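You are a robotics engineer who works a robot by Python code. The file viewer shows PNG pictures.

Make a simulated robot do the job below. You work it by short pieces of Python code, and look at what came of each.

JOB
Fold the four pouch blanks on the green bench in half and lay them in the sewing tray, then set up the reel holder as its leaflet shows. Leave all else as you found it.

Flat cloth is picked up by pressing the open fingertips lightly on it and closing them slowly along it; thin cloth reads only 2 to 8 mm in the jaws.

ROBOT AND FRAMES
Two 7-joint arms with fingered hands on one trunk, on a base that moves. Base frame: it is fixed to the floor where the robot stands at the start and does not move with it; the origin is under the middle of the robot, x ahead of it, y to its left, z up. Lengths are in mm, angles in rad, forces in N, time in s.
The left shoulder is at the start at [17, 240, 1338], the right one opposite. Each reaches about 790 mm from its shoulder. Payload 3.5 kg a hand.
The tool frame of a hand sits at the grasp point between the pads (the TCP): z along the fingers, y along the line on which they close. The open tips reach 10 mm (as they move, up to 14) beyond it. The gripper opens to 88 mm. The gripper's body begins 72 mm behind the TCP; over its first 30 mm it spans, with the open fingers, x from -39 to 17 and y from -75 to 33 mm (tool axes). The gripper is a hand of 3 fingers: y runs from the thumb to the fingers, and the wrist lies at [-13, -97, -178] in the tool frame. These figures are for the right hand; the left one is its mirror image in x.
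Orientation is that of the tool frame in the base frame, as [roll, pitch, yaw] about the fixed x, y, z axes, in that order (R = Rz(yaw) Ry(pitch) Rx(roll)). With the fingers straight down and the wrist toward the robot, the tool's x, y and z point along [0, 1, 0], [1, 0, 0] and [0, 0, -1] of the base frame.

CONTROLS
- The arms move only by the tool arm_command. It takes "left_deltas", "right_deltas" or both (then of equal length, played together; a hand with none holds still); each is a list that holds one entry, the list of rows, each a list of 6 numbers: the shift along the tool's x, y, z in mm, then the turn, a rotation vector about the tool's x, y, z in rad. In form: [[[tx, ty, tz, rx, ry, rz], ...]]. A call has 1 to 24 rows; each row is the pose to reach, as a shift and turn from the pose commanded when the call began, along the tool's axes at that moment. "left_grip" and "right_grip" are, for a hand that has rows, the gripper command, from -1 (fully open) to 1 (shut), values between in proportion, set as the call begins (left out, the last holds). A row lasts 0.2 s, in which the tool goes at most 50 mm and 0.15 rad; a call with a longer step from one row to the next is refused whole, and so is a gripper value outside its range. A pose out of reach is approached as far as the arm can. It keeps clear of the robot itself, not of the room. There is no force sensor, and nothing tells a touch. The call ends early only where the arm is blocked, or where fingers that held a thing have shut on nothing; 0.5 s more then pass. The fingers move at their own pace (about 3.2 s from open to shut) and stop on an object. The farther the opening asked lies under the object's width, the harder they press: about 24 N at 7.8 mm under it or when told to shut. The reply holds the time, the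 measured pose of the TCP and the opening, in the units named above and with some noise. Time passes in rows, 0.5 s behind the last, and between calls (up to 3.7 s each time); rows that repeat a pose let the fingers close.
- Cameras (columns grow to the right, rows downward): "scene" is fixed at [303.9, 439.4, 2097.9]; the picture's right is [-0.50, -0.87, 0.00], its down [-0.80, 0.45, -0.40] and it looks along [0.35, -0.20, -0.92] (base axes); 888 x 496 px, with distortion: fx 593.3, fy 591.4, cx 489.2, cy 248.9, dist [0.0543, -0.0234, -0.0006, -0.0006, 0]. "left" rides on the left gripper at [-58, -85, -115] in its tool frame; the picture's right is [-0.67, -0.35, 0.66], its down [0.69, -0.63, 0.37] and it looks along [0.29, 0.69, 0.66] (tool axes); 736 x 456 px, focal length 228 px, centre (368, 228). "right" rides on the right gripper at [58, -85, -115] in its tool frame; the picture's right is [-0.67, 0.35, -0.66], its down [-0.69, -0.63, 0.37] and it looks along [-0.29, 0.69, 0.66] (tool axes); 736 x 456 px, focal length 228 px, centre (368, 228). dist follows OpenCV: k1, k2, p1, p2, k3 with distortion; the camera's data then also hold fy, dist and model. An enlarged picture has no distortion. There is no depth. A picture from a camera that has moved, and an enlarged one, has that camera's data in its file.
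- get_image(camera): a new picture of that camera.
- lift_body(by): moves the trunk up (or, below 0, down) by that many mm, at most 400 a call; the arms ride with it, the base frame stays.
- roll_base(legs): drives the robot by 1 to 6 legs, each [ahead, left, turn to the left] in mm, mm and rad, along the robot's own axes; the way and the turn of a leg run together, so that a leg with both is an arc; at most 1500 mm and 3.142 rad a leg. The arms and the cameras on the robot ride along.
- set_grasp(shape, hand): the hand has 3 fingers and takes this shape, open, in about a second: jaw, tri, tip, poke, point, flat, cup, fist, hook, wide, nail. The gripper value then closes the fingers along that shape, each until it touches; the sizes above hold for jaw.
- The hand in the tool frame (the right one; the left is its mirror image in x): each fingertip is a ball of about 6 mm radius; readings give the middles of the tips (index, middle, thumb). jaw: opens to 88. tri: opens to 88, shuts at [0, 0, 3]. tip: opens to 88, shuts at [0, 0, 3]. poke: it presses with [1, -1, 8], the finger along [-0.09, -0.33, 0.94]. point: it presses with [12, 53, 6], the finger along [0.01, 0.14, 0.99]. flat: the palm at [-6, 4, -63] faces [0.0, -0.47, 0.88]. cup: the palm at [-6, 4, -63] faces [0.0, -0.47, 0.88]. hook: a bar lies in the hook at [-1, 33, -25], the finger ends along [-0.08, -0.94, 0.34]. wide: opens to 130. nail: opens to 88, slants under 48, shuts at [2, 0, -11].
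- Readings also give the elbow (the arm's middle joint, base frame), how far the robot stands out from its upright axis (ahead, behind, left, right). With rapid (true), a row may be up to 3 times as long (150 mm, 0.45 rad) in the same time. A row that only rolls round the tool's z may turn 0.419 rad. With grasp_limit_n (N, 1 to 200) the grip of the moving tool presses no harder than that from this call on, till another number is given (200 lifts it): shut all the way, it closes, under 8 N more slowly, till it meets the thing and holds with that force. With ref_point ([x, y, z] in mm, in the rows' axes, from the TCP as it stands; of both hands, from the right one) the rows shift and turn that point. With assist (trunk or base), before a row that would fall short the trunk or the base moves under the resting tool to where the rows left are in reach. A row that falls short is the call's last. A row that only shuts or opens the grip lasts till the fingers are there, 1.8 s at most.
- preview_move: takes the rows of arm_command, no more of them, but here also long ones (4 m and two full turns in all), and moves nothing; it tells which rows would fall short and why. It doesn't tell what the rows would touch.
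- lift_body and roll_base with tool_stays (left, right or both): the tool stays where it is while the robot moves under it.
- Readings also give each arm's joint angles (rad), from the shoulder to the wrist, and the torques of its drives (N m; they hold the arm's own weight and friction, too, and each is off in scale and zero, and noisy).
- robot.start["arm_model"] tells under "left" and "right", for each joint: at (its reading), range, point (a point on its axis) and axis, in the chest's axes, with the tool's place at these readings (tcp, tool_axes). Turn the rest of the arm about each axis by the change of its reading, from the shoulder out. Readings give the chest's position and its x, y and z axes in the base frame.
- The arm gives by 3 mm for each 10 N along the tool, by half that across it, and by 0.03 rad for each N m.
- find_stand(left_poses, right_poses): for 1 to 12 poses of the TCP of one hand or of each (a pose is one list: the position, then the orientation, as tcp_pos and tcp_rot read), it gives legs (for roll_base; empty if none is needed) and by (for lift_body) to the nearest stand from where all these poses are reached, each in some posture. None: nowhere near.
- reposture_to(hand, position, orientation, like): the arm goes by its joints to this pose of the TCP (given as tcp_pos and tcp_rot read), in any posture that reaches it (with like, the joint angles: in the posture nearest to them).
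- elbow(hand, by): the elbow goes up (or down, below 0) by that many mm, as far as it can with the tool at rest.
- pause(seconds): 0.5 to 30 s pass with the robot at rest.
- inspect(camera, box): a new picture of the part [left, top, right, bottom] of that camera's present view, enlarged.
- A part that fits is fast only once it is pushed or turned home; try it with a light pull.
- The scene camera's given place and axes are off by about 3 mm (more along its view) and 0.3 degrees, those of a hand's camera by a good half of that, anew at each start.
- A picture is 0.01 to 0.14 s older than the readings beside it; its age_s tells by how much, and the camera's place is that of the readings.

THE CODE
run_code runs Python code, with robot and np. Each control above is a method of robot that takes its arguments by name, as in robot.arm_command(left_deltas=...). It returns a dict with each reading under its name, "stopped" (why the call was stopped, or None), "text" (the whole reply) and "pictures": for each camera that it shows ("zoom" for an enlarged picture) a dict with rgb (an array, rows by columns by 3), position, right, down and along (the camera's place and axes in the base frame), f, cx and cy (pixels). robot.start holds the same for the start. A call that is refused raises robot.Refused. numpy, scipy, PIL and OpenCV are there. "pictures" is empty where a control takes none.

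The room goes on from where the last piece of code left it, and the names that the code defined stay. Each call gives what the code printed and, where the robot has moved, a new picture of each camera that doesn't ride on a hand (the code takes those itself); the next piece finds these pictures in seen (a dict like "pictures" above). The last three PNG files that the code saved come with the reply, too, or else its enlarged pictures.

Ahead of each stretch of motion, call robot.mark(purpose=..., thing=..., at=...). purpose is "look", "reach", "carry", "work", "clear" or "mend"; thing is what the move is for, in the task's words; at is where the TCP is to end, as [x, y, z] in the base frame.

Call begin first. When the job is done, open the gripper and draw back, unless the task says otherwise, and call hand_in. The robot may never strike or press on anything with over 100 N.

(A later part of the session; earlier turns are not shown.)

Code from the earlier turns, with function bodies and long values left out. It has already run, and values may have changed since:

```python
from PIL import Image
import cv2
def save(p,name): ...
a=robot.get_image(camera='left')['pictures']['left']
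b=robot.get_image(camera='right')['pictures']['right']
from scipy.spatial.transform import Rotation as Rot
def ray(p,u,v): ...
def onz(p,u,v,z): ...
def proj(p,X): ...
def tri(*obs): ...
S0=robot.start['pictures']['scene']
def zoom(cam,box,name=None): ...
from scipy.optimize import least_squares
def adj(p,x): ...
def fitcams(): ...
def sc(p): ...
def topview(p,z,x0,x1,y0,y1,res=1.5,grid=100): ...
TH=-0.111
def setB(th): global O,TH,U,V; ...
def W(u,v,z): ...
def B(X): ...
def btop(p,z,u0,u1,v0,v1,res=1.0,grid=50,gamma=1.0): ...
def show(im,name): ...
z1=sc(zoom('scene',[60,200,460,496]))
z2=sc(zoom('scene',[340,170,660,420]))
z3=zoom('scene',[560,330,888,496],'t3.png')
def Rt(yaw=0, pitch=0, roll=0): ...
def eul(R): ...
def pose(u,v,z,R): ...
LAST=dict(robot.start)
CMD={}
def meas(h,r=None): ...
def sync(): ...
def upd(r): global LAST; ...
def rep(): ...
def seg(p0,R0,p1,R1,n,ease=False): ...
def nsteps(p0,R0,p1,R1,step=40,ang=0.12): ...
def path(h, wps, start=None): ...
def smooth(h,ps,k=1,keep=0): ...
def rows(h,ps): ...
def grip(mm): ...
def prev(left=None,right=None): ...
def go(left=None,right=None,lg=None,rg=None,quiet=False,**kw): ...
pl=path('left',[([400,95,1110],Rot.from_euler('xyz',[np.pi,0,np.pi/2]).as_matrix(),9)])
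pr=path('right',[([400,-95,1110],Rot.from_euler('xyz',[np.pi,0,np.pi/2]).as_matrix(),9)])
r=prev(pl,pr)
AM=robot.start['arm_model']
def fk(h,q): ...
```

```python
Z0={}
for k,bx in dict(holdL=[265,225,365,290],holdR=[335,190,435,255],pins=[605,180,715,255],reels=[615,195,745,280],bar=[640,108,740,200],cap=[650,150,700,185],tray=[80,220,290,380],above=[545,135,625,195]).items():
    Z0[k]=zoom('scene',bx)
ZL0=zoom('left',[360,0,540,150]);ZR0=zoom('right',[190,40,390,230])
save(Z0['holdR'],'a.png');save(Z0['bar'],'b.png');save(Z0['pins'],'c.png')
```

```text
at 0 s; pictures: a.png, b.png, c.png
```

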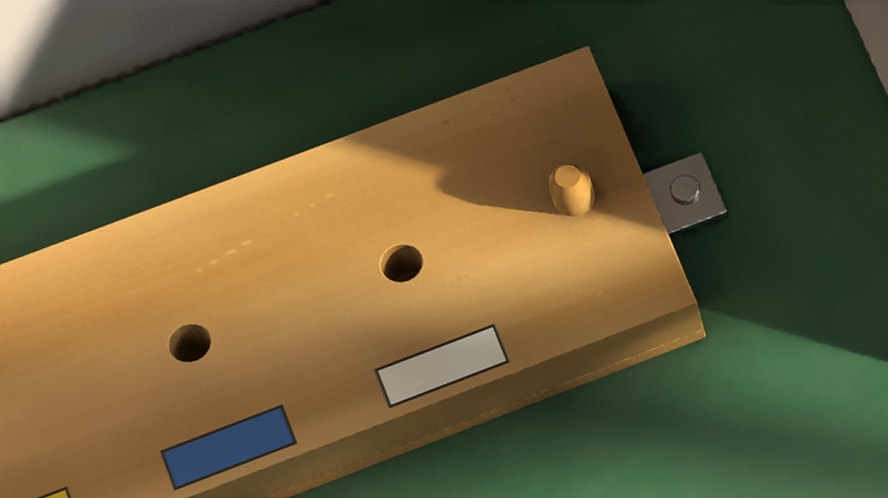

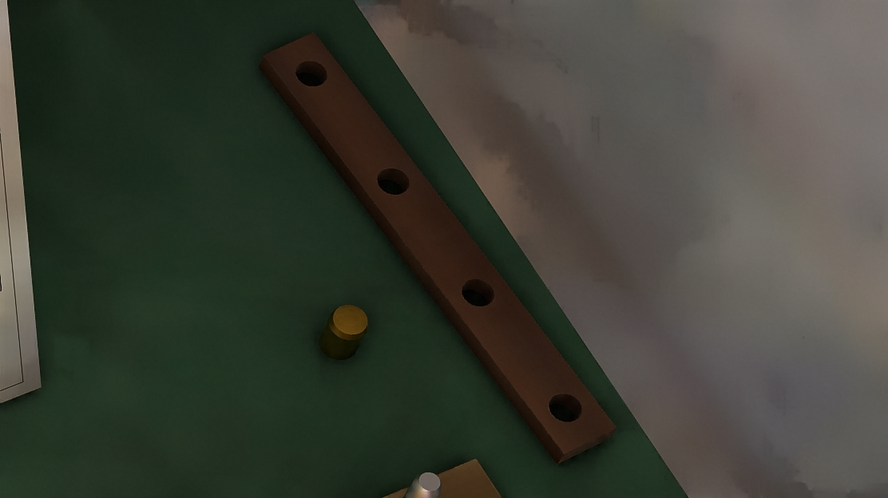

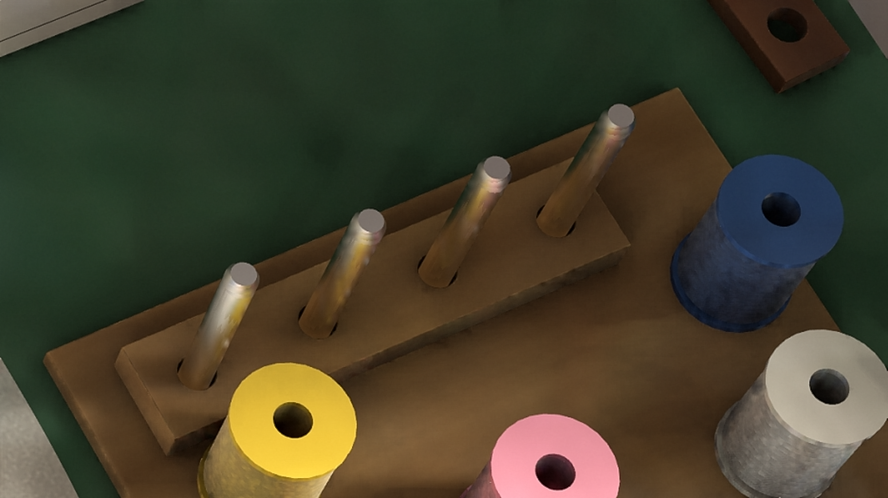

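```python
robot.mark(purpose='reach',thing='white pouch blank',at=[float(x) for x in W(168,490,790)])
Rs=Rot.from_euler('xyz',[np.pi,0,np.pi/2]).as_matrix()
pl=smooth('left',path('left',[([400,95,1120],Rs,10)]));pr=smooth('right',path('right',[([400,-95,1120],Rs,10)]))
go(pl,pr,lg=grip(50),rg=grip(50))
r=upd(robot.lift_body(by=-200));sync();rep();print(r['text'])
```

```text
left B [-106.4  500.9 1121.1] err [-0.5  1.6  1.1] rot err [4. 2. 0.] open 48.5 elbow [-355.  599. 1074.] q [0.44, 0.01, -0.36, 2.22, 1.03, -2.73, 1.59]
right B [ -85.2  311.  1121.6] err [-0.3  0.5  1.6] rot err [-0.  2.  0.] open 49.9 elbow [-218.   42. 1157.] q [0.73, 0.52, -0.7, 2.24, 1.41, -2.52, 2.09]
t 3.2 base [-494.1  359.6] 0.112 chest [-518.6  357.5 1336.9] bow 0.008 out [460.0, 260.0, 300.0, 420.0] travel [-410.0, 44.0] stopped None
left B [-105.2  501.1  990.4] err [0. 0. 0.] rot err [0. 0. 0.] open 48.5 elbow [-350.  595.  940.] q [0.45, -0.0, -0.37, 2.29, 1.04, -2.78, 1.62]
right B [-84.4 311.6 991.2] err [0. 0. 0.] rot err [0. 0. 0.] open 49.9 elbow [-168.   11. 1096.] q [0.97, 0.74, -0.94, 2.32, 1.44, -2.31, 2.26]
t 5.5 base [-494.1  359.6] 0.112 chest [-498.1  359.9 1214. ] bow 0.076 out [460.0, 260.0, 300.0, 450.0] travel [-290.0, 165.0] stopped the arm was blocked; the commanded pose is now the measured one
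t: 5.5
left_tcp_pos: [401.0, 96.7, 990.4]
left_tcp_rot: [-3.136, 0.005, 1.571]
left_opening: 48.5
left_shape: jaw
left_fingertips: [[-4.8, 30.4, 3.0], [9.2, 30.0, 3.1], [0.5, -30.8, 3.4]]
left_joint angles: [0.447, -0.003, -0.37, 2.29, 1.042, -2.782, 1.616]
left_joint torques: [5.73, -2.28, -0.27, 3.05, -0.22, 0.01, -0.06]
left_elbow: [168.0, 217.0, 940.0]
right_tcp_pos: [400.6, -94.0, 991.2]
right_tcp_rot: [-3.14, 0.0, 1.571]
right_opening: 49.9
right_shape: jaw
right_fingertips: [[5.2, 31.4, 4.0], [-9.1, 30.8, 3.2], [-1.0, -30.8, 2.6]]
right_joint angles: [0.974, 0.742, -0.942, 2.318, 1.436, -2.309, 2.262]
right_joint torques: [9.35, 3.13, 5.28, 2.24, -0.47, -0.03, 0.1]
right_elbow: [284.0, -383.0, 1096.0]
trunk travel left (down, up): [-290.0, 165.0]
robot x, y, heading: [-1.2, -0.9, 0.001]
stands out: [460.0, 260.0, 300.0, 450.0]
chest position: [-5.2, -0.1, 1214.0]
chest axes: [[0.9971, 0.0, -0.0757], [0.0, 1.0, 0.0001], [0.0757, -0.0001, 0.9971]]
stopped: the arm was blocked; the commanded pose is now the measured one
at 5 s; pictures: scene
```

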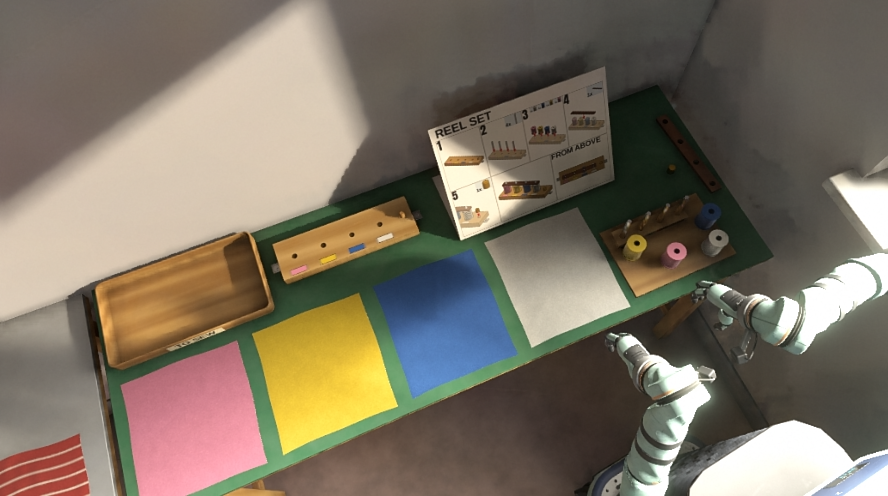

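```python
def img(c,name=None,g=1.0):
    p=robot.get_image(camera=c)['pictures'][c]
    if name: show((255*(p['rgb']/255.)**g).astype(np.uint8),name)
    return p
a1=img('left','l.png',0.6);b1=img('right','r.png',0.6)
for uu,pit in((500,0),(500,0.25)):
    r=robot.find_stand(left_poses=[pose(uu,1293+95,900,Rt(0,pit)),pose(380,1293+95,795,Rt(0,pit))],right_poses=[pose(uu,1293-95,900,Rt(0,pit)),pose(380,1293-95,795,Rt(0,pit))]);print(r['text'])
# does find_stand know the room? a pose at the wall
r=robot.find_stand(left_poses=[pose(800,800,900,Rt(0,0))]);print(r['text'])
r=robot.find_stand(left_poses=[pose(650,800,900,Rt(0,0))]);print(r['text'])
r=robot.find_stand(left_poses=[pose(550,800,900,Rt(0,0))]);print(r['text'])
```

```text
legs: [[450.0, 750.0, 0.0]]
by: -200.0
legs: [[450.0, 600.0, 0.0], [0.0, 0.0, 0.262]]
by: -200.0
legs: None
by: None
legs: [[375.0, 225.0, 0.0], [0.0, 0.0, -1.047]]
by: -200.0
legs: [[375.0, 0.0, 0.0], [0.0, 0.0, -0.262]]
by: -200.0
at 5 s; pictures: scene, l.png, r.png
```

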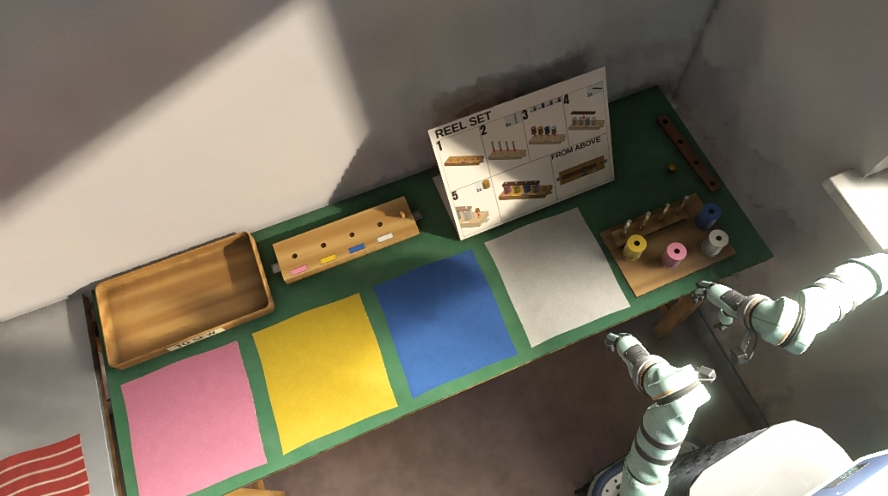

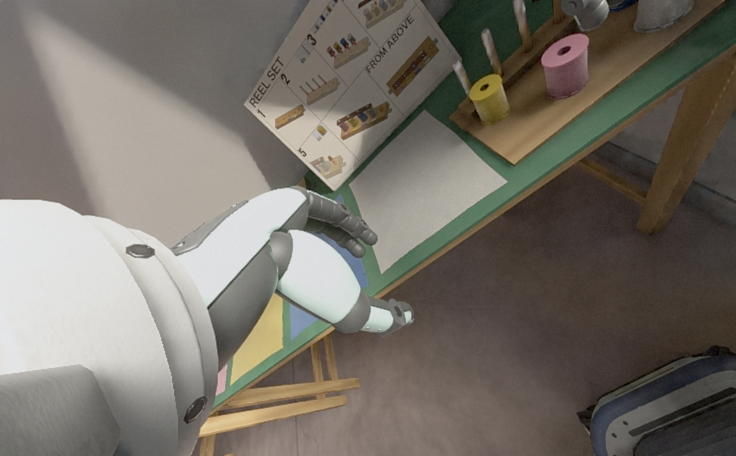

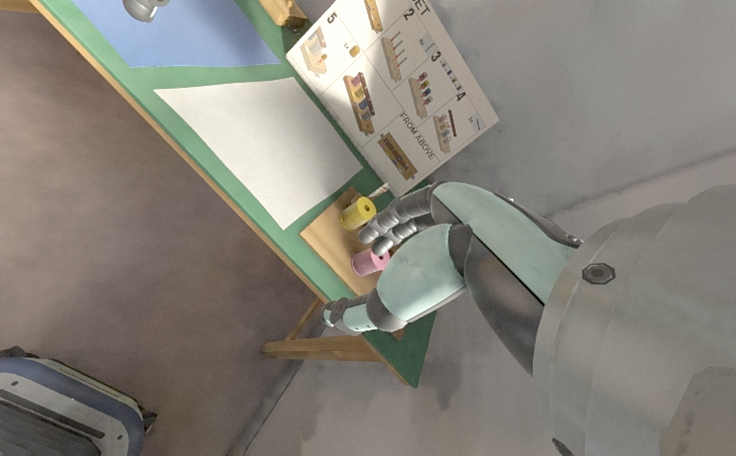

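```python
def chest_at(bu,bv,hd,d):
    bow=0.008+0.00056*d; h=TH+hd
    Rc=Rot.from_euler('z',h).as_matrix()@Rot.from_euler('y',bow).as_matrix()
    return W(bu,bv,1337-d)+Rot.from_euler('z',h).apply([-26+0.18*d,0,0]),Rc
def chest_now(): return np.array(LAST['chest position']),np.array(LAST['chest axes']).T
def ik(h,p,R,ch,q0=None,ez=None,w=0.02):
    pc,Rc=ch;pt=Rc.T@(p-pc);Rt_=Rc.T@R
    rg=np.array(AM[h]['range']);q0=np.array(q0 if q0 is not None else LAST[h+'_joint angles'])
    def res(q):
        P,RR,pts,_=fk(h,q)
        r=list(P-pt)+list(300*Rot.from_matrix(RR@Rt_.T).as_rotvec())+list(0.3*(q-q0))
        if ez is not None: r.append(w*((pc+Rc@pts[3])[2]-ez))
        return r
    s=least_squares(res,np.clip(q0,rg[:,0]+.051,rg[:,1]-.051),bounds=(rg[:,0]+.05,rg[:,1]-.05))
    P,RR,pts,_=fk(h,s.x)
    return s.x,float(np.linalg.norm(s.fun[:6])),B(pc+Rc@pts[3])
qr=np.array(LAST['right_joint angles']);ql=qr*np.array([1,1,1,1,1,1,1])
print(fk('left',ql)[0],fk('right',qr)[0])
def test(h,u,v,z,R,st,ez=None):
    q,e,el=ik(h,W(u,v,z),R,chest_at(*st),qr,ez);print(h,(u,v,z),st,'err %.1f'%e,'q',q.round(2).tolist(),'elbow',el.round())
for d in(120,200,250):
    test('right',168,490-95,790,Rt(),(-270,490,0,d))
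    test('right',168,490-95,960,Rt(),(-270,490,0,d))
    for st in[(-150,1140,0,d),(-150,1140,0.15,d)]:
        for uu,z,pit in((510,900,0),(510,900,0.25),(390,800,0.25)):
            test('right',uu,1293-95,z,Rt(0,pit),st);test('left',uu,1293+95,z,Rt(0,pit),st)
```

```text
[ 420.4   95.3 -190. ] [ 420.5  -92.8 -189.9]
right (168, 395, 790) (-270, 490, 0, 120) err 0.0 q [0.82, 0.66, -1.32, 1.82, 0.66, -1.51, 1.95] elbow [ -14.  119. 1044.]
right (168, 395, 960) (-270, 490, 0, 120) err 0.0 q [0.92, 0.73, -0.96, 2.16, 1.21, -2.06, 2.02] elbow [   7.  107. 1084.]
right (510, 1198, 900) (-150, 1140, 0, 120) err 8.1 q [1.51, -0.13, -1.57, 0.2, 1.48, -0.92, 1.11] elbow [ 162. 1047. 1153.]
left (510, 1388, 900) (-150, 1140, 0, 120) err 0.0 q [1.05, 0.72, -0.92, 1.09, 1.11, -1.09, 0.93] elbow [ 151. 1512. 1113.]
right (510, 1198, 900) (-150, 1140, 0, 120) err 0.0 q [1.37, 0.05, -1.35, 0.67, 0.74, -1.03, 1.63] elbow [ 179.  989. 1130.]
left (510, 1388, 900) (-150, 1140, 0, 120) err 0.0 q [1.02, 0.84, -1.11, 1.3, 0.72, -0.84, 1.29] elbow [ 134. 1544. 1119.]
right (390, 1198, 800) (-150, 1140, 0, 120) err 0.0 q [1.12, 0.14, -1.5, 1.13, 0.52, -1.34, 2.09] elbow [ 157.  940. 1064.]
left (390, 1388, 800) (-150, 1140, 0, 120) err 0.0 q [0.8, 0.95, -1.28, 1.63, 0.27, -0.92, 1.82] elbow [  79. 1584. 1087.]
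right (510, 1198, 900) (-150, 1140, 0.15, 120) err 0.0 q [1.31, 0.24, -1.13, 0.78, 1.0, -1.25, 1.44] elbow [ 218.  981. 1130.]
left (510, 1388, 900) (-150, 1140, 0.15, 120) err 0.0 q [1.21, 0.45, -0.98, 0.78, 1.16, -1.0, 0.73] elbow [ 138. 1472. 1124.]
right (510, 1198, 900) (-150, 1140, 0.15, 120) err 0.0 q [1.26, 0.32, -1.28, 1.02, 0.71, -1.24, 1.79] elbow [ 219.  953. 1120.]
left (510, 1388, 900) (-150, 1140, 0.15, 120) err 0.0 q [1.16, 0.6, -1.19, 1.07, 0.78, -0.75, 1.14] elbow [ 119. 1515. 1120.]
right (390, 1198, 800) (-150, 1140, 0.15, 120) err 0.0 q [1.05, 0.33, -1.45, 1.33, 0.54, -1.49, 2.19] elbow [ 190.  927. 1058.]
left (390, 1388, 800) (-150, 1140, 0.15, 120) err 0.0 q [0.91, 0.76, -1.33, 1.47, 0.32, -0.85, 1.68] elbow [  57. 1568. 1077.]
right (168, 395, 790) (-270, 490, 0, 200) err 0.0 q [0.87, 0.73, -1.15, 2.07, 0.89, -1.81, 1.99] elbow [  2. 104. 976.]
right (168, 395, 960) (-270, 490, 0, 200) err 0.0 q [1.13, 0.78, -0.86, 2.27, 1.6, -2.33, 2.24] elbow [  47.  110. 1050.]
right (510, 1198, 900) (-150, 1140, 0, 200) err 0.0 q [1.52, 0.11, -1.06, 0.71, 1.11, -1.37, 1.37] elbow [ 207.  986. 1090.]
left (510, 1388, 900) (-150, 1140, 0, 200) err 0.0 q [1.1, 0.81, -0.76, 1.31, 1.21, -1.38, 1.02] elbow [ 160. 1535. 1051.]
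right (510, 1198, 900) (-150, 1140, 0, 200) err 0.0 q [1.45, 0.21, -1.19, 1.02, 0.83, -1.35, 1.67] elbow [ 210.  949. 1073.]
left (510, 1388, 900) (-150, 1140, 0, 200) err 0.0 q [1.05, 0.94, -0.9, 1.52, 0.9, -1.1, 1.24] elbow [ 138. 1567. 1055.]
right (390, 1198, 800) (-150, 1140, 0, 200) err 0.0 q [1.2, 0.27, -1.35, 1.45, 0.68, -1.64, 2.08] elbow [ 186.  911. 1002.]
left (390, 1388, 800) (-150, 1140, 0, 200) err 0.0 q [0.81, 1.09, -1.09, 1.9, 0.51, -1.11, 1.7] elbow [  77. 1612. 1033.]
right (510, 1198, 900) (-150, 1140, 0.15, 200) err 0.0 q [1.38, 0.37, -1.0, 1.07, 1.1, -1.57, 1.56] elbow [ 245.  953. 1069.]
left (510, 1388, 900) (-150, 1140, 0.15, 200) err 0.0 q [1.26, 0.58, -0.85, 1.07, 1.2, -1.3, 0.9] elbow [ 147. 1507. 1061.]
right (510, 1198, 900) (-150, 1140, 0.15, 200) err 0.0 q [1.34, 0.44, -1.13, 1.28, 0.85, -1.52, 1.79] elbow [ 244.  928. 1061.]
left (510, 1388, 900) (-150, 1140, 0.15, 200) err 0.0 q [1.2, 0.72, -0.99, 1.32, 0.91, -1.04, 1.13] elbow [ 124. 1545. 1056.]
right (390, 1198, 800) (-150, 1140, 0.15, 200) err 0.0 q [1.12, 0.44, -1.3, 1.62, 0.71, -1.77, 2.19] elbow [216. 904. 995.]
left (390, 1388, 800) (-150, 1140, 0.15, 200) err 0.0 q [0.94, 0.9, -1.15, 1.76, 0.55, -1.07, 1.57] elbow [  57. 1599. 1018.]
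right (168, 395, 790) (-270, 490, 0, 250) err 0.0 q [0.91, 0.75, -1.03, 2.19, 1.08, -2.02, 2.05] elbow [ 16. 103. 932.]
right (168, 395, 960) (-270, 490, 0, 250) err 0.0 q [1.34, 0.87, -0.86, 2.29, 1.83, -2.35, 2.35] elbow [  70.  106. 1057.]
right (510, 1198, 900) (-150, 1140, 0, 250) err 0.0 q [1.58, 0.17, -0.98, 0.86, 1.16, -1.55, 1.44] elbow [ 223.  971. 1055.]
left (510, 1388, 900) (-150, 1140, 0, 250) err 0.0 q [1.15, 0.85, -0.66, 1.4, 1.3, -1.55, 1.08] elbow [ 171. 1540. 1012.]
right (510, 1198, 900) (-150, 1140, 0, 250) err 0.0 q [1.51, 0.27, -1.11, 1.14, 0.92, -1.51, 1.68] elbow [ 225.  939. 1039.]
left (510, 1388, 900) (-150, 1140, 0, 250) err 0.0 q [1.08, 0.98, -0.78, 1.61, 1.01, -1.27, 1.22] elbow [ 145. 1574. 1014.]
right (390, 1198, 800) (-150, 1140, 0, 250) err 0.0 q [1.26, 0.31, -1.25, 1.59, 0.8, -1.81, 2.09] elbow [202. 903. 963.]
left (390, 1388, 800) (-150, 1140, 0, 250) err 0.0 q [0.81, 1.16, -0.95, 2.04, 0.67, -1.23, 1.64] elbow [  78. 1624.  996.]
right (510, 1198, 900) (-150, 1140, 0.15, 250) err 0.0 q [1.44, 0.42, -0.92, 1.17, 1.19, -1.74, 1.61] elbow [ 259.  947. 1034.]
left (510, 1388, 900) (-150, 1140, 0.15, 250) err 0.0 q [1.32, 0.63, -0.76, 1.17, 1.27, -1.47, 0.96] elbow [ 156. 1518. 1024.]
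right (510, 1198, 900) (-150, 1140, 0.15, 250) err 0.0 q [1.4, 0.49, -1.04, 1.38, 0.95, -1.68, 1.79] elbow [ 258.  923. 1025.]
left (510, 1388, 900) (-150, 1140, 0.15, 250) err 0.0 q [1.24, 0.76, -0.88, 1.42, 1.0, -1.21, 1.13] elbow [ 132. 1555. 1016.]
right (390, 1198, 800) (-150, 1140, 0.15, 250) err 0.0 q [1.16, 0.48, -1.2, 1.76, 0.84, -1.95, 2.2] elbow [231. 899. 955.]
left (390, 1388, 800) (-150, 1140, 0.15, 250) err 0.0 q [0.96, 0.95, -1.02, 1.89, 0.7, -1.22, 1.52] elbow [  59. 1612.  977.]
at 5 s; pictures: none, as the robot has not moved
```

```python
zz=zoom('left',[190,310,400,456]);show((255*(zz['rgb']/255.)**0.6).astype(np.uint8),'a.png')
zb=zoom('left',[540,320,736,456]);show((255*(zb['rgb']/255.)**0.5).astype(np.uint8),'b.png')
zc=zoom('right',[0,330,200,456]);show((255*(zc['rgb']/255.)**0.5).astype(np.uint8),'c.png')
for uv in((358,383),(346,400)): print(B(onz(a1,*uv,0)))
for uv in((341,371),(330,386)): print(B(onz(a,*uv,0)))
for z in(50,150,250): print(z,[onz(a1,*uv,z).round() for uv in((577,412),(600,400),(690,358),(720,346))],[onz(b1,*uv,z).round() for uv in((20,346),(45,360),(135,403),(157,413),(143,450))])
```

```text
[  52.2 1435.7    0. ]
[   6.2 1548.     0. ]
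[  47.4 1439.7    0. ]
[   5.5 1552.2    0. ]
50 [array([219., 185.,  50.]), array([220., 112.,  50.]), array([ 217., -127.,   50.]), array([ 213., -192.,   50.])] [array([220., 183.,  50.]), array([217., 121.,  50.]), array([ 218., -119.,   50.]), array([ 219., -185.,   50.]), array([ 146., -221.,   50.])]
150 [array([228., 171., 150.]), array([229., 105., 150.]), array([ 226., -111.,  150.]), array([ 223., -170.,  150.])] [array([229., 162., 150.]), array([226., 106., 150.]), array([ 227., -111.,  150.]), array([ 228., -171.,  150.]), array([ 162., -203.,  150.])]
250 [array([237., 157., 250.]), array([238.,  98., 250.]), array([236., -96., 250.]), array([ 233., -148.,  250.])] [array([238., 141., 250.]), array([236.,  91., 250.]), array([ 236., -103.,  250.]), array([ 237., -157.,  250.]), array([ 178., -186.,  250.])]
at 5 s; pictures: a.png, b.png, c.png
```

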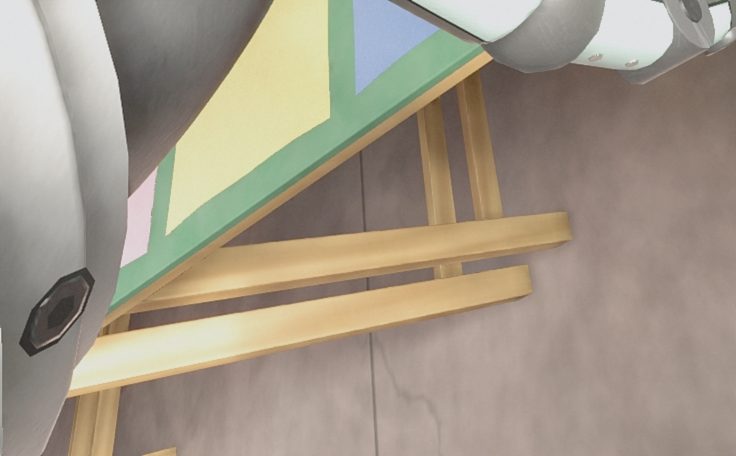

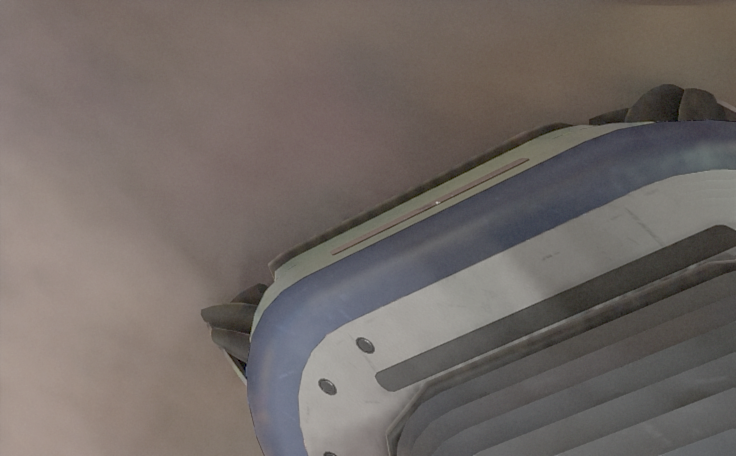

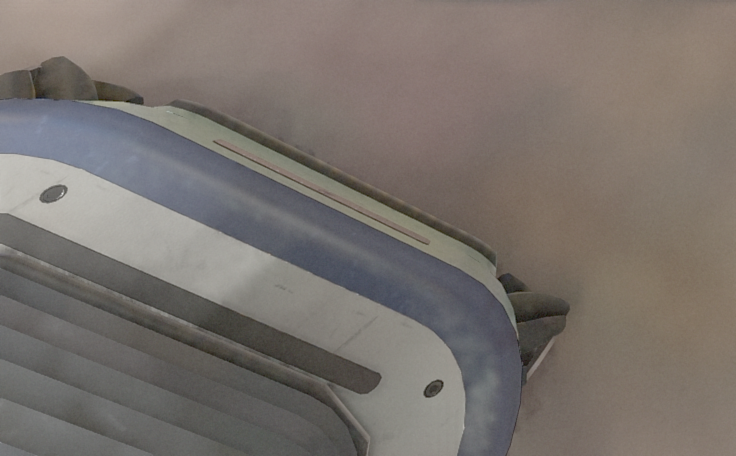

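```python
def base_to(*stands,**kw):
    x,y,h=LAST['robot x, y, heading'];legs=[]
    for (u,v,hd) in stands:
        t=W(u,v,0);h1=TH+hd;dh=h1-h
        d=Rot.from_euler('z',-h).apply([t[0]-x,t[1]-y,0])[:2]
        if abs(dh)>1e-4:
            A=np.array([[np.sin(dh),-(1-np.cos(dh))],[1-np.cos(dh),np.sin(dh)]])/dh
            d=np.linalg.solve(A,d)
        legs.append([float(d[0]),float(d[1]),float(dh)]);x,y,h=t[0],t[1],h1
    r=upd(robot.roll_base(legs=legs,**kw));sync();rep();return r
r=upd(robot.elbow(hand='left',by=150));sync();rep()
r=base_to((-270,490,0))
a2=img('left','l.png',0.8);b2=img('right','r.png',0.8)
```

```text
left B [-105.4  501.9  990.1] err [0. 0. 0.] rot err [0. 0. 0.] open 48.8 elbow [-259.  773. 1086.] q [0.93, 0.73, -0.9, 2.32, 1.43, -2.33, 2.24]
right B [-84.4 311.7 990.5] err [0. 0. 0.] rot err [0. 0. 0.] open 49.9 elbow [-169.   11. 1095.] q [0.97, 0.74, -0.94, 2.32, 1.43, -2.31, 2.26]
t 6.9 base [-494.1  359.6] 0.112 chest [-497.8  360.1 1214.4] bow 0.076 out [460.0, 260.0, 450.0, 450.0] travel [-290.0, 165.0] stopped None
left B [131.4 584.2 989.6] err [0. 0. 0.] rot err [0. 0. 0.] open 48.8 elbow [   9.  870. 1086.] q [0.93, 0.73, -0.91, 2.32, 1.43, -2.33, 2.24]
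right B [131.  393.4 990.3] err [0. 0. 0.] rot err [0. 0. 0.] open 49.9 elbow [  13.  104. 1095.] q [0.97, 0.74, -0.94, 2.32, 1.43, -2.31, 2.26]
t 9.4 base [-268.4  486.8] -0.001 chest [-274.   488.2 1214.4] bow 0.076 out [460.0, 260.0, 450.0, 450.0] travel [-290.0, 165.0] stopped None
at 9 s; pictures: scene, l.png, r.png
```

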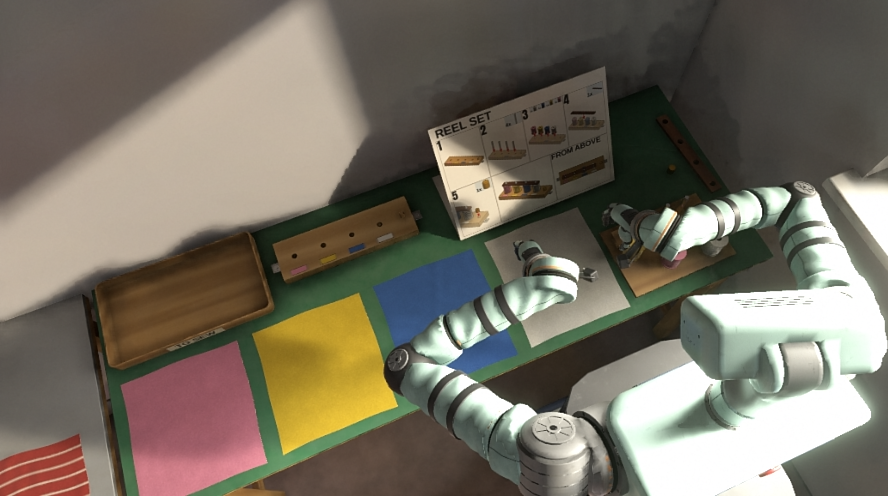

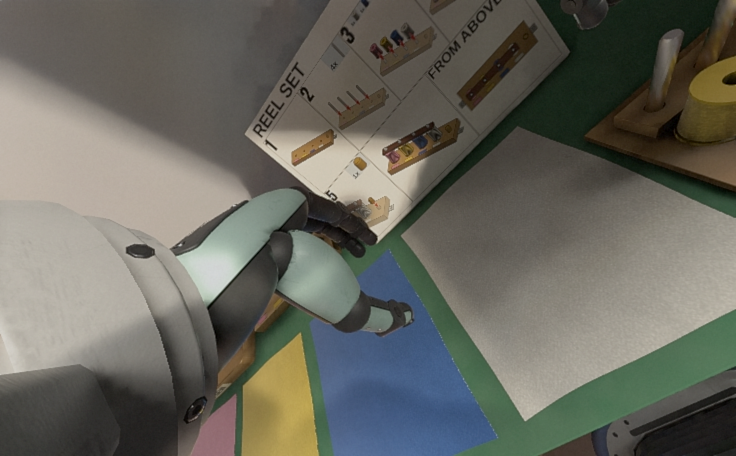

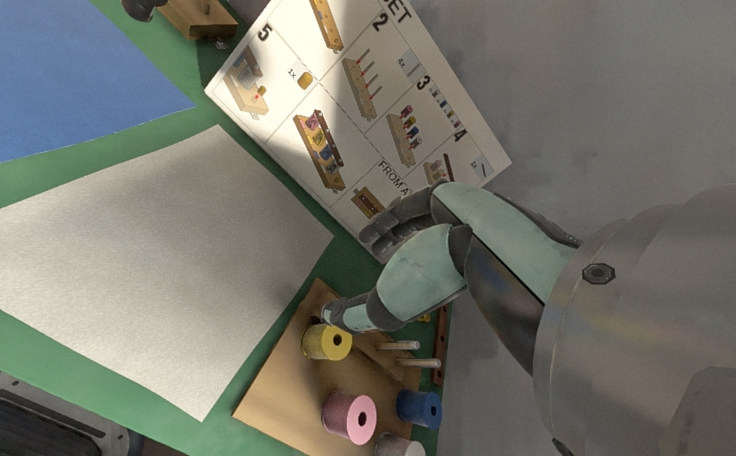

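```python
from scipy.ndimage import map_coordinates, gaussian_filter
def sample(p,P,ch=None):
    uv=proj(p,P);im=p['rgb'].astype(float)
    return np.stack([map_coordinates(im[...,c],[uv[:,1],uv[:,0]],order=1,cval=np.nan) for c in range(3)],1)
def edge(p,z,axis,c,along,half=12):
    # position of the strongest colour step across u (axis 0) or v (axis 1)
    out=[]
    for t in along:
        s=np.arange(c-half,c+half,0.25);acc=0
        for dt in np.arange(-4,4.1,1):
            P=np.array([W(x,t+dt,z) if axis==0 else W(t+dt,x,z) for x in s]);acc=acc+sample(p,P)
        if np.isnan(acc).any(): out.append(np.nan);continue
        g=np.linalg.norm(gaussian_filter(acc,(3,0),order=(1,0)),axis=1);i=g.argmax();m=(g>0.6*g[i])&(abs(s-s[i])<4)
        out.append((s[m]*g[m]).sum()/g[m].sum())
    return np.array(out)
for nm,p in dict(a1=a1,b1=b1,a2=a2,b2=b2,s=z2).items():
    print(nm,'near',edge(p,780,0,28,[395,490,585]),'far',edge(p,780,0,309,[395,490,585]),'right',edge(p,780,1,365,[100,168,280],9),'left',edge(p,780,1,615,[100,168,280]),'cam',B(p['position']))
```

```text
a1 near [27.5 29.3 29.8] far [308.5 313.2 310. ] right [365.9 361.8 363.4] left [622.1 611.8 613.1] cam [-182.5  433.4 1106.7]
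b1 near [26.7 28.6 29.1] far [308.5 313.3 310.4] right [367.  362.9 364.4] left [617.3 616.2 614.8] cam [-175.4  360.  1105.9]
a2 near [ nan 29.6 30. ] far [308.1 313.1 310.2] right [365.8 361.6 363. ] left [615.1 614.3 613. ] cam [  47.1  525.4 1105.7]
b2 near [25.5 27.5  nan] far [307.1 312.2 309.1] right [366.2 362.1 363.8] left [616.7 615.9 614.7] cam [  46.2  451.8 1105.2]
s near [26.9 28.9 29.5] far [306.4 311.5 308.6] right [366.4 362.2 363.8] left [615.8 614.8 613.4] cam [-239.8  832.2 2096.3]
at 9 s; pictures: none, as the robot has not moved
```

```python
def descend_cloth(vc,zc=787.0,uL=170,uR=168,half=95):
    P={}
    for h,s,uu in(('left',1,uL),('right',-1,uR)):
        ps=path(h,[(W(uu,vc+s*half,830),Rt()),(W(uu,vc+s*half,803),None,1),(W(uu,vc+s*half,792),None,1),(W(uu,vc+s*half,zc),None,1)])
        P[h]=ps
    return P
robot.mark(purpose='reach',thing='white pouch blank',at=[float(x) for x in W(168,393,787)])
P=descend_cloth(488.3)
t0={h:np.array(LAST[h+'_joint torques']) for h in CMD}
r=go(P['left'],P['right'])
print(LAST['left_fingertips'],LAST['right_fingertips'],LAST['left_joint torques'],LAST['right_joint torques'])
a3=img('left','l.png',0.8);b3=img('right','r.png',0.8)
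```

```text
left B [169.4 582.7 790.3] err [-0.6 -0.6  3.3] rot err [-0. -4. -1.] open 49.0 elbow [ -40.  857. 1014.] q [0.7, 0.62, -1.15, 1.82, 0.63, -1.55, 1.81]
right B [167.2 393.  790.3] err [-0.8 -0.3  3.3] rot err [-0. -2. -3.] open 49.9 elbow [ -39.  118. 1016.] q [0.71, 0.62, -1.17, 1.82, 0.64, -1.56, 1.83]
t 11.4 base [-268.5  486.7] -0.001 chest [-276.7  487.6 1214.6] bow 0.074 out [500.0, 260.0, 430.0, 430.0] travel [-290.0, 165.0] stopped None
[[-4.8, 30.4, 3.0], [9.5, 30.4, 2.5], [0.5, -30.8, 3.4]] [[5.2, 30.6, 2.8], [-9.1, 30.8, 3.2], [-1.0, -30.8, 2.6]] [5.7, 3.47, 1.39, 1.51, 0.33, 0.09, -0.1] [6.49, 1.89, 2.78, 2.85, 0.46, 0.31, 0.16]
at 11 s; pictures: scene, l.png, r.png
```

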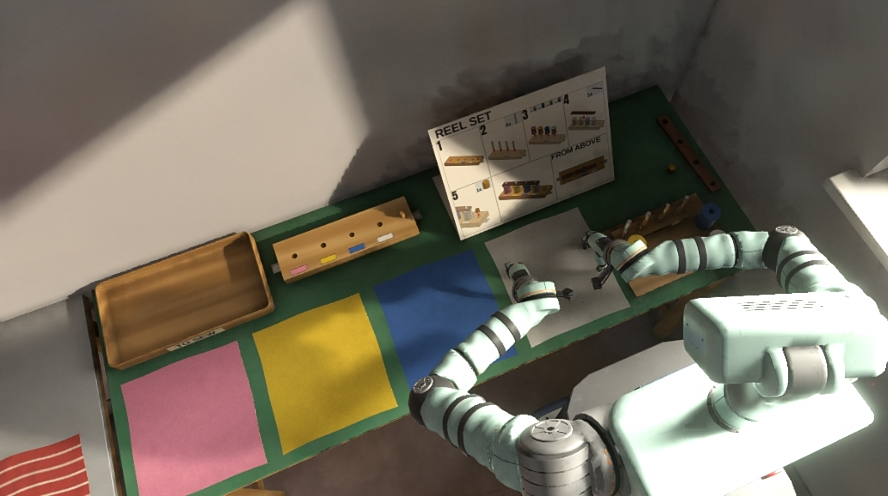

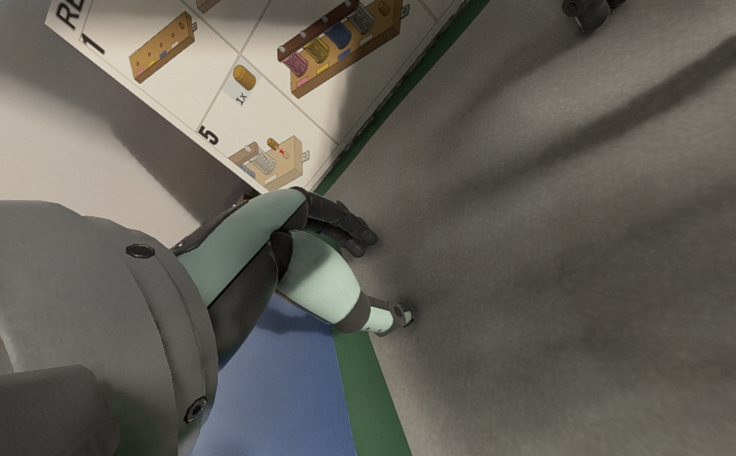

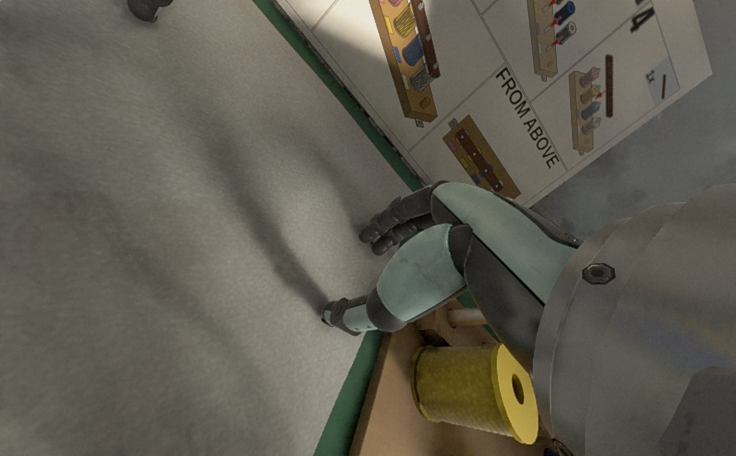

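```python
robot.mark(purpose='work',thing='white pouch blank',at=[float(x) for x in W(168,393,788.5)])
P={h:[(CMD[h][0]+[0,0,1.5],CMD[h][1])]*9 for h in CMD}
r=go(P['left'],P['right'],lg=1,rg=1)
print(LAST['left_fingertips'],LAST['right_fingertips'])
a3=img('left','l.png',0.8);b3=img('right','r.png',0.8)
z=zoom('scene',[460,180,680,360],'z.png')
```

```text
left B [170.  582.8 790.8] err [-0.  -0.5  2.3] rot err [-2. -3. -1.] open 12.0 elbow [ -41.  857. 1014.] q [0.7, 0.62, -1.15, 1.82, 0.63, -1.55, 1.81]
right B [167.4 393.9 790.8] err [-0.6  0.6  2.3] rot err [-0. -2. -1.] open 19.1 elbow [ -39.  118. 1016.] q [0.71, 0.62, -1.17, 1.82, 0.64, -1.56, 1.83]
t 13.7 base [-268.5  486.7] -0.001 chest [-275.6  488.  1214.4] bow 0.075 out [480.0, 260.0, 430.0, 430.0] travel [-290.0, 165.0] stopped None
[[-4.8, 17.8, 4.1], [9.4, 5.3, 2.9], [0.0, -12.8, 2.2]] [[5.8, 21.4, 2.4], [-10.0, 14.3, 4.3], [-0.1, -15.2, 3.6]]
at 16 s; pictures: scene, l.png, r.png, z.png
```

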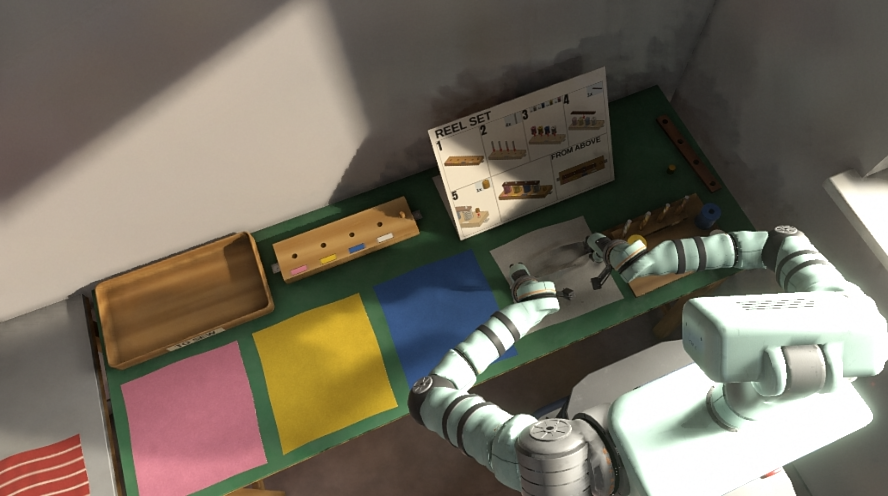

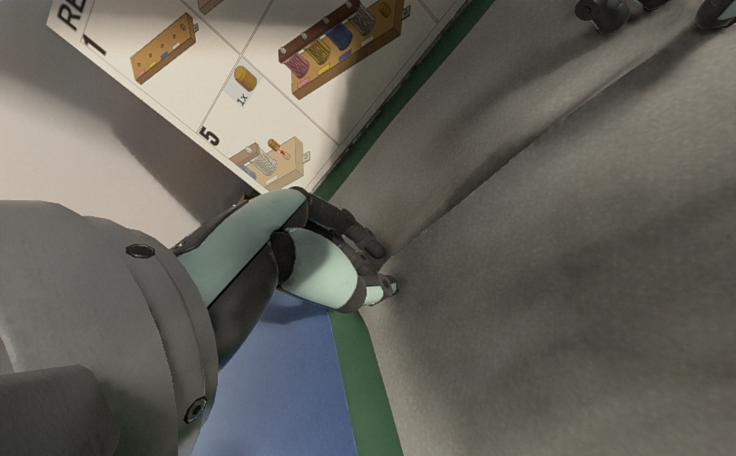

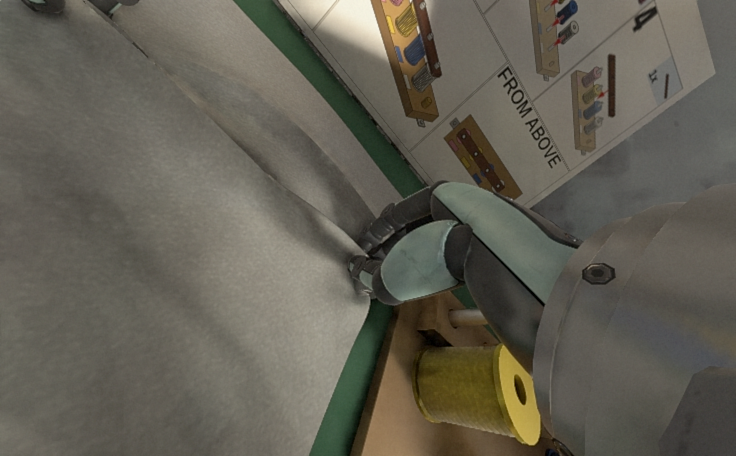

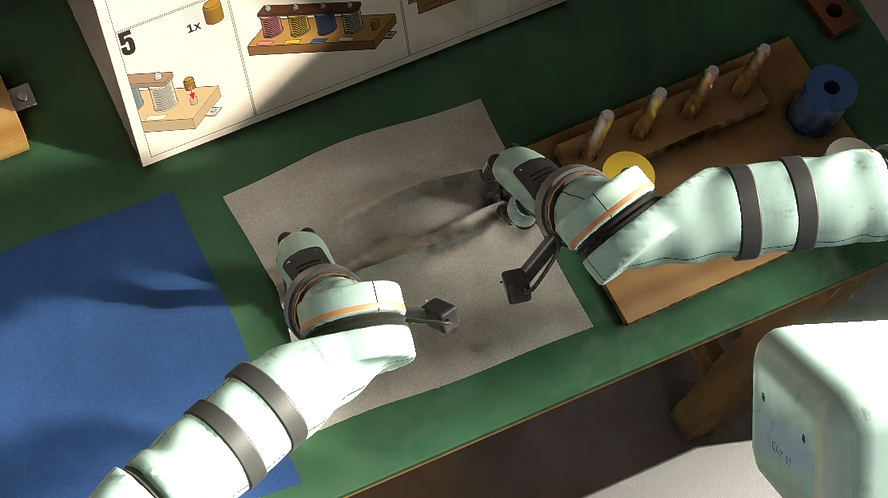

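```python
r=robot.get_image(camera='left');print(r['text'])
zl=zoom('left',[320,220,440,330]);zr=zoom('right',[310,210,430,320])
show((255*(np.vstack([zl['rgb'],zr['rgb']])/255.)**0.6).astype(np.uint8),'a.png')
show(btop(sc(z),780,0,340,320,660,0.5),'b.png')
```

```text
taken
at 16 s; pictures: a.png, b.png
```

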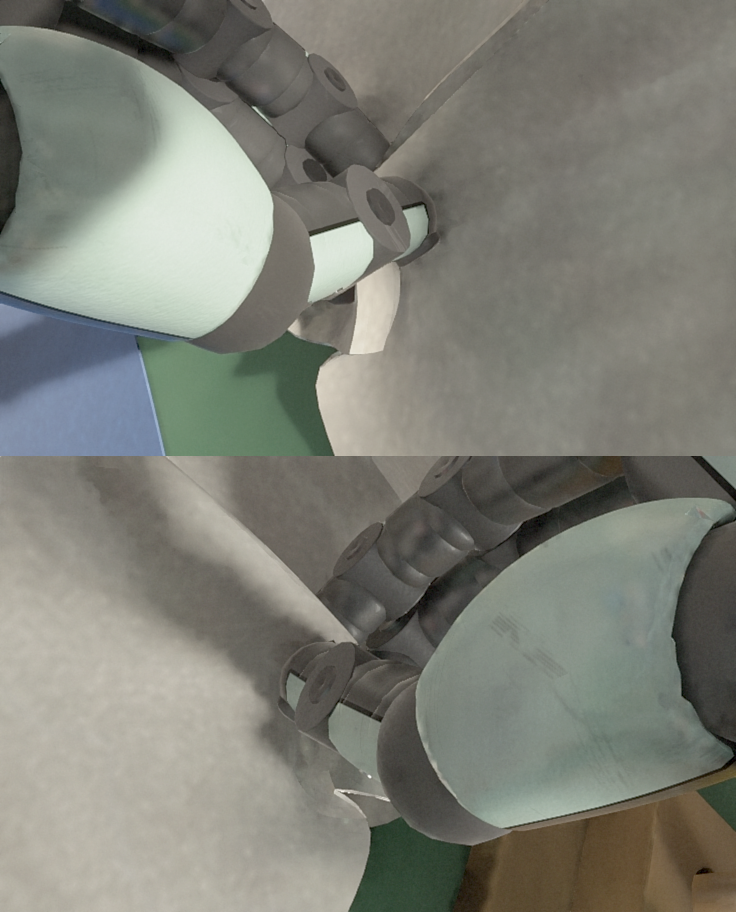

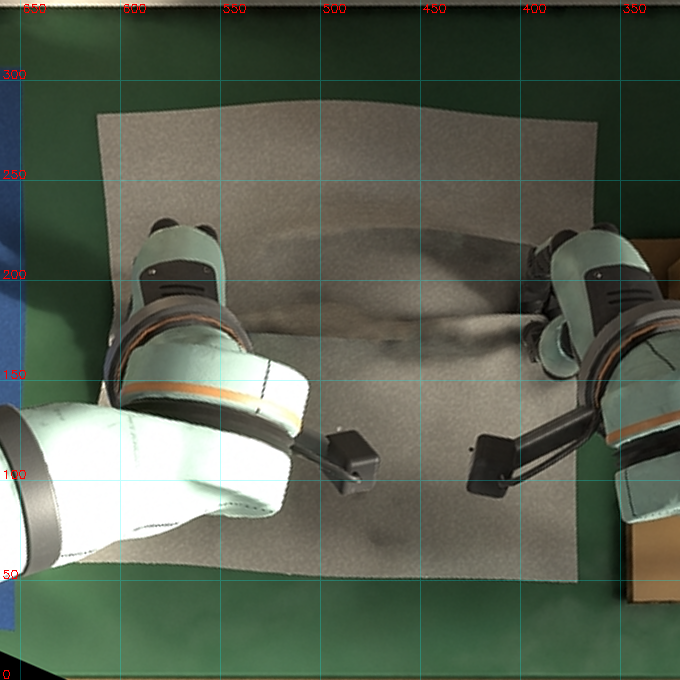

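```python
robot.mark(purpose='work',thing='white pouch blank',at=[float(x) for x in W(168,393,965)])
P={h:path(h,[(CMD[h][0]+[0,0,8],None,1),(CMD[h][0]+[0,0,22],None,1),(CMD[h][0]+[0,0,162],None,7),(CMD[h][0]+[0,0,175],None,1)]) for h in CMD}
r=go(P['left'],P['right'])
print(LAST['left_fingertips'],LAST['right_fingertips'])
a3=img('left','l.png',0.8);b3=img('right','r.png',0.8)
z=zoom('scene',[460,180,680,360],'z.png')
```

```text
left B [169.9 583.6 963.6] err [-0.1  0.3  0.1] rot err [0. 2. 1.] open 0.0 elbow [   2.  866. 1070.] q [0.89, 0.69, -0.89, 2.16, 1.23, -2.13, 2.0]
right B [167.7 393.4 963.8] err [-0.3  0.1  0.3] rot err [ 0.  2. -3.] open 4.6 elbow [   6.  108. 1078.] q [0.92, 0.71, -0.93, 2.16, 1.24, -2.12, 2.03]
t 18.2 base [-268.5  486.7] -0.001 chest [-274.3  487.9 1214.2] bow 0.076 out [480.0, 260.0, 450.0, 450.0] travel [-290.0, 165.0] stopped None
[[-9.4, 10.3, 2.5], [8.3, -9.0, -2.0], [-5.6, -2.0, 0.7]] [[6.1, 13.8, 2.8], [-8.8, 2.0, 1.1], [2.0, 3.8, -1.2]]
at 20 s; pictures: scene, l.png, r.png, z.png
```

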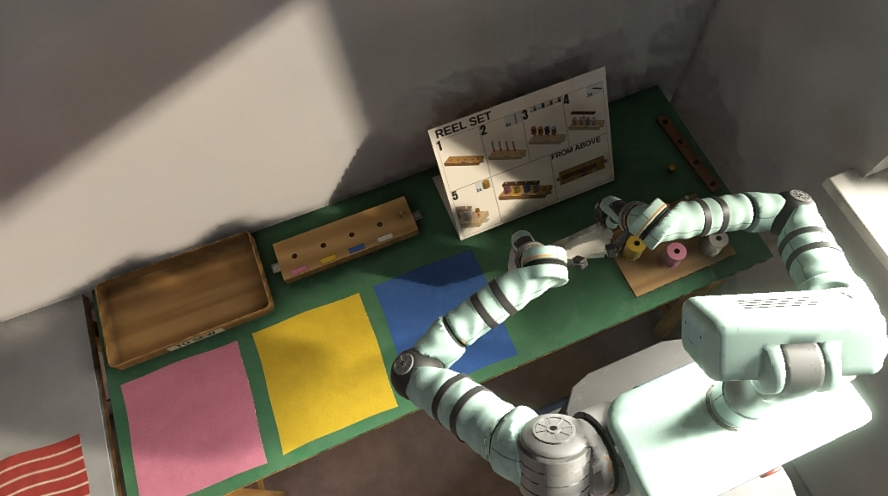

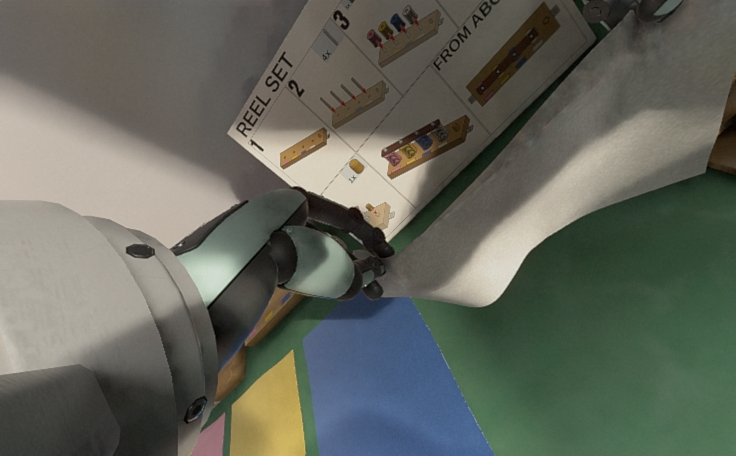

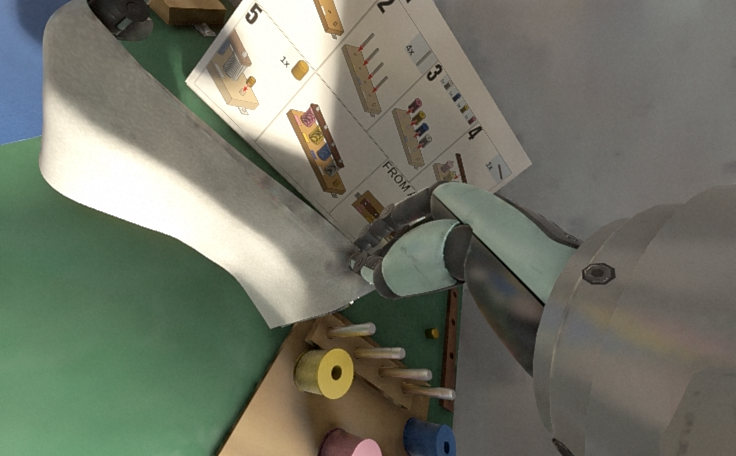

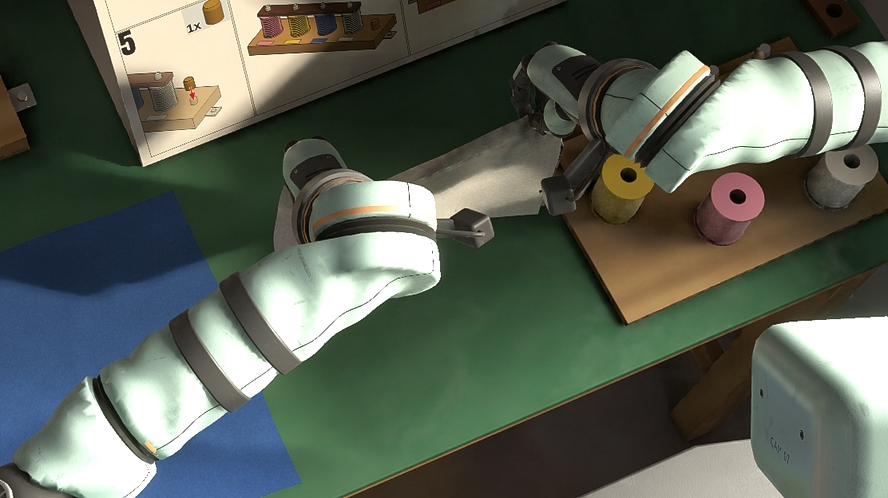

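```python
X,e=tri((a3,706,172),(b3,271,327),(sc(z),538,215));print(B(X),e)
X,e=tri((a3,484,307),(b3,45,170));print(B(X),e)
zl=zoom('left',[320,200,560,340]);zr=zoom('right',[0,0,260,230])
show((255*(np.vstack([zl['rgb'],zr['rgb']])/255.)**0.7).astype(np.uint8),'a.png')
zl=zoom('left',[560,0,736,190]);zr=zoom('right',[230,210,420,350])
show((255*(np.vstack([zl['rgb'],zr['rgb']])/255.)**0.7).astype(np.uint8),'b.png')
```

```text
[137.1 390.  846.3] [2.8, 2.3, 0.6]
[128.1 551.7 902.1] [3.3, 3.3]
at 20 s; pictures: a.png, b.png
```

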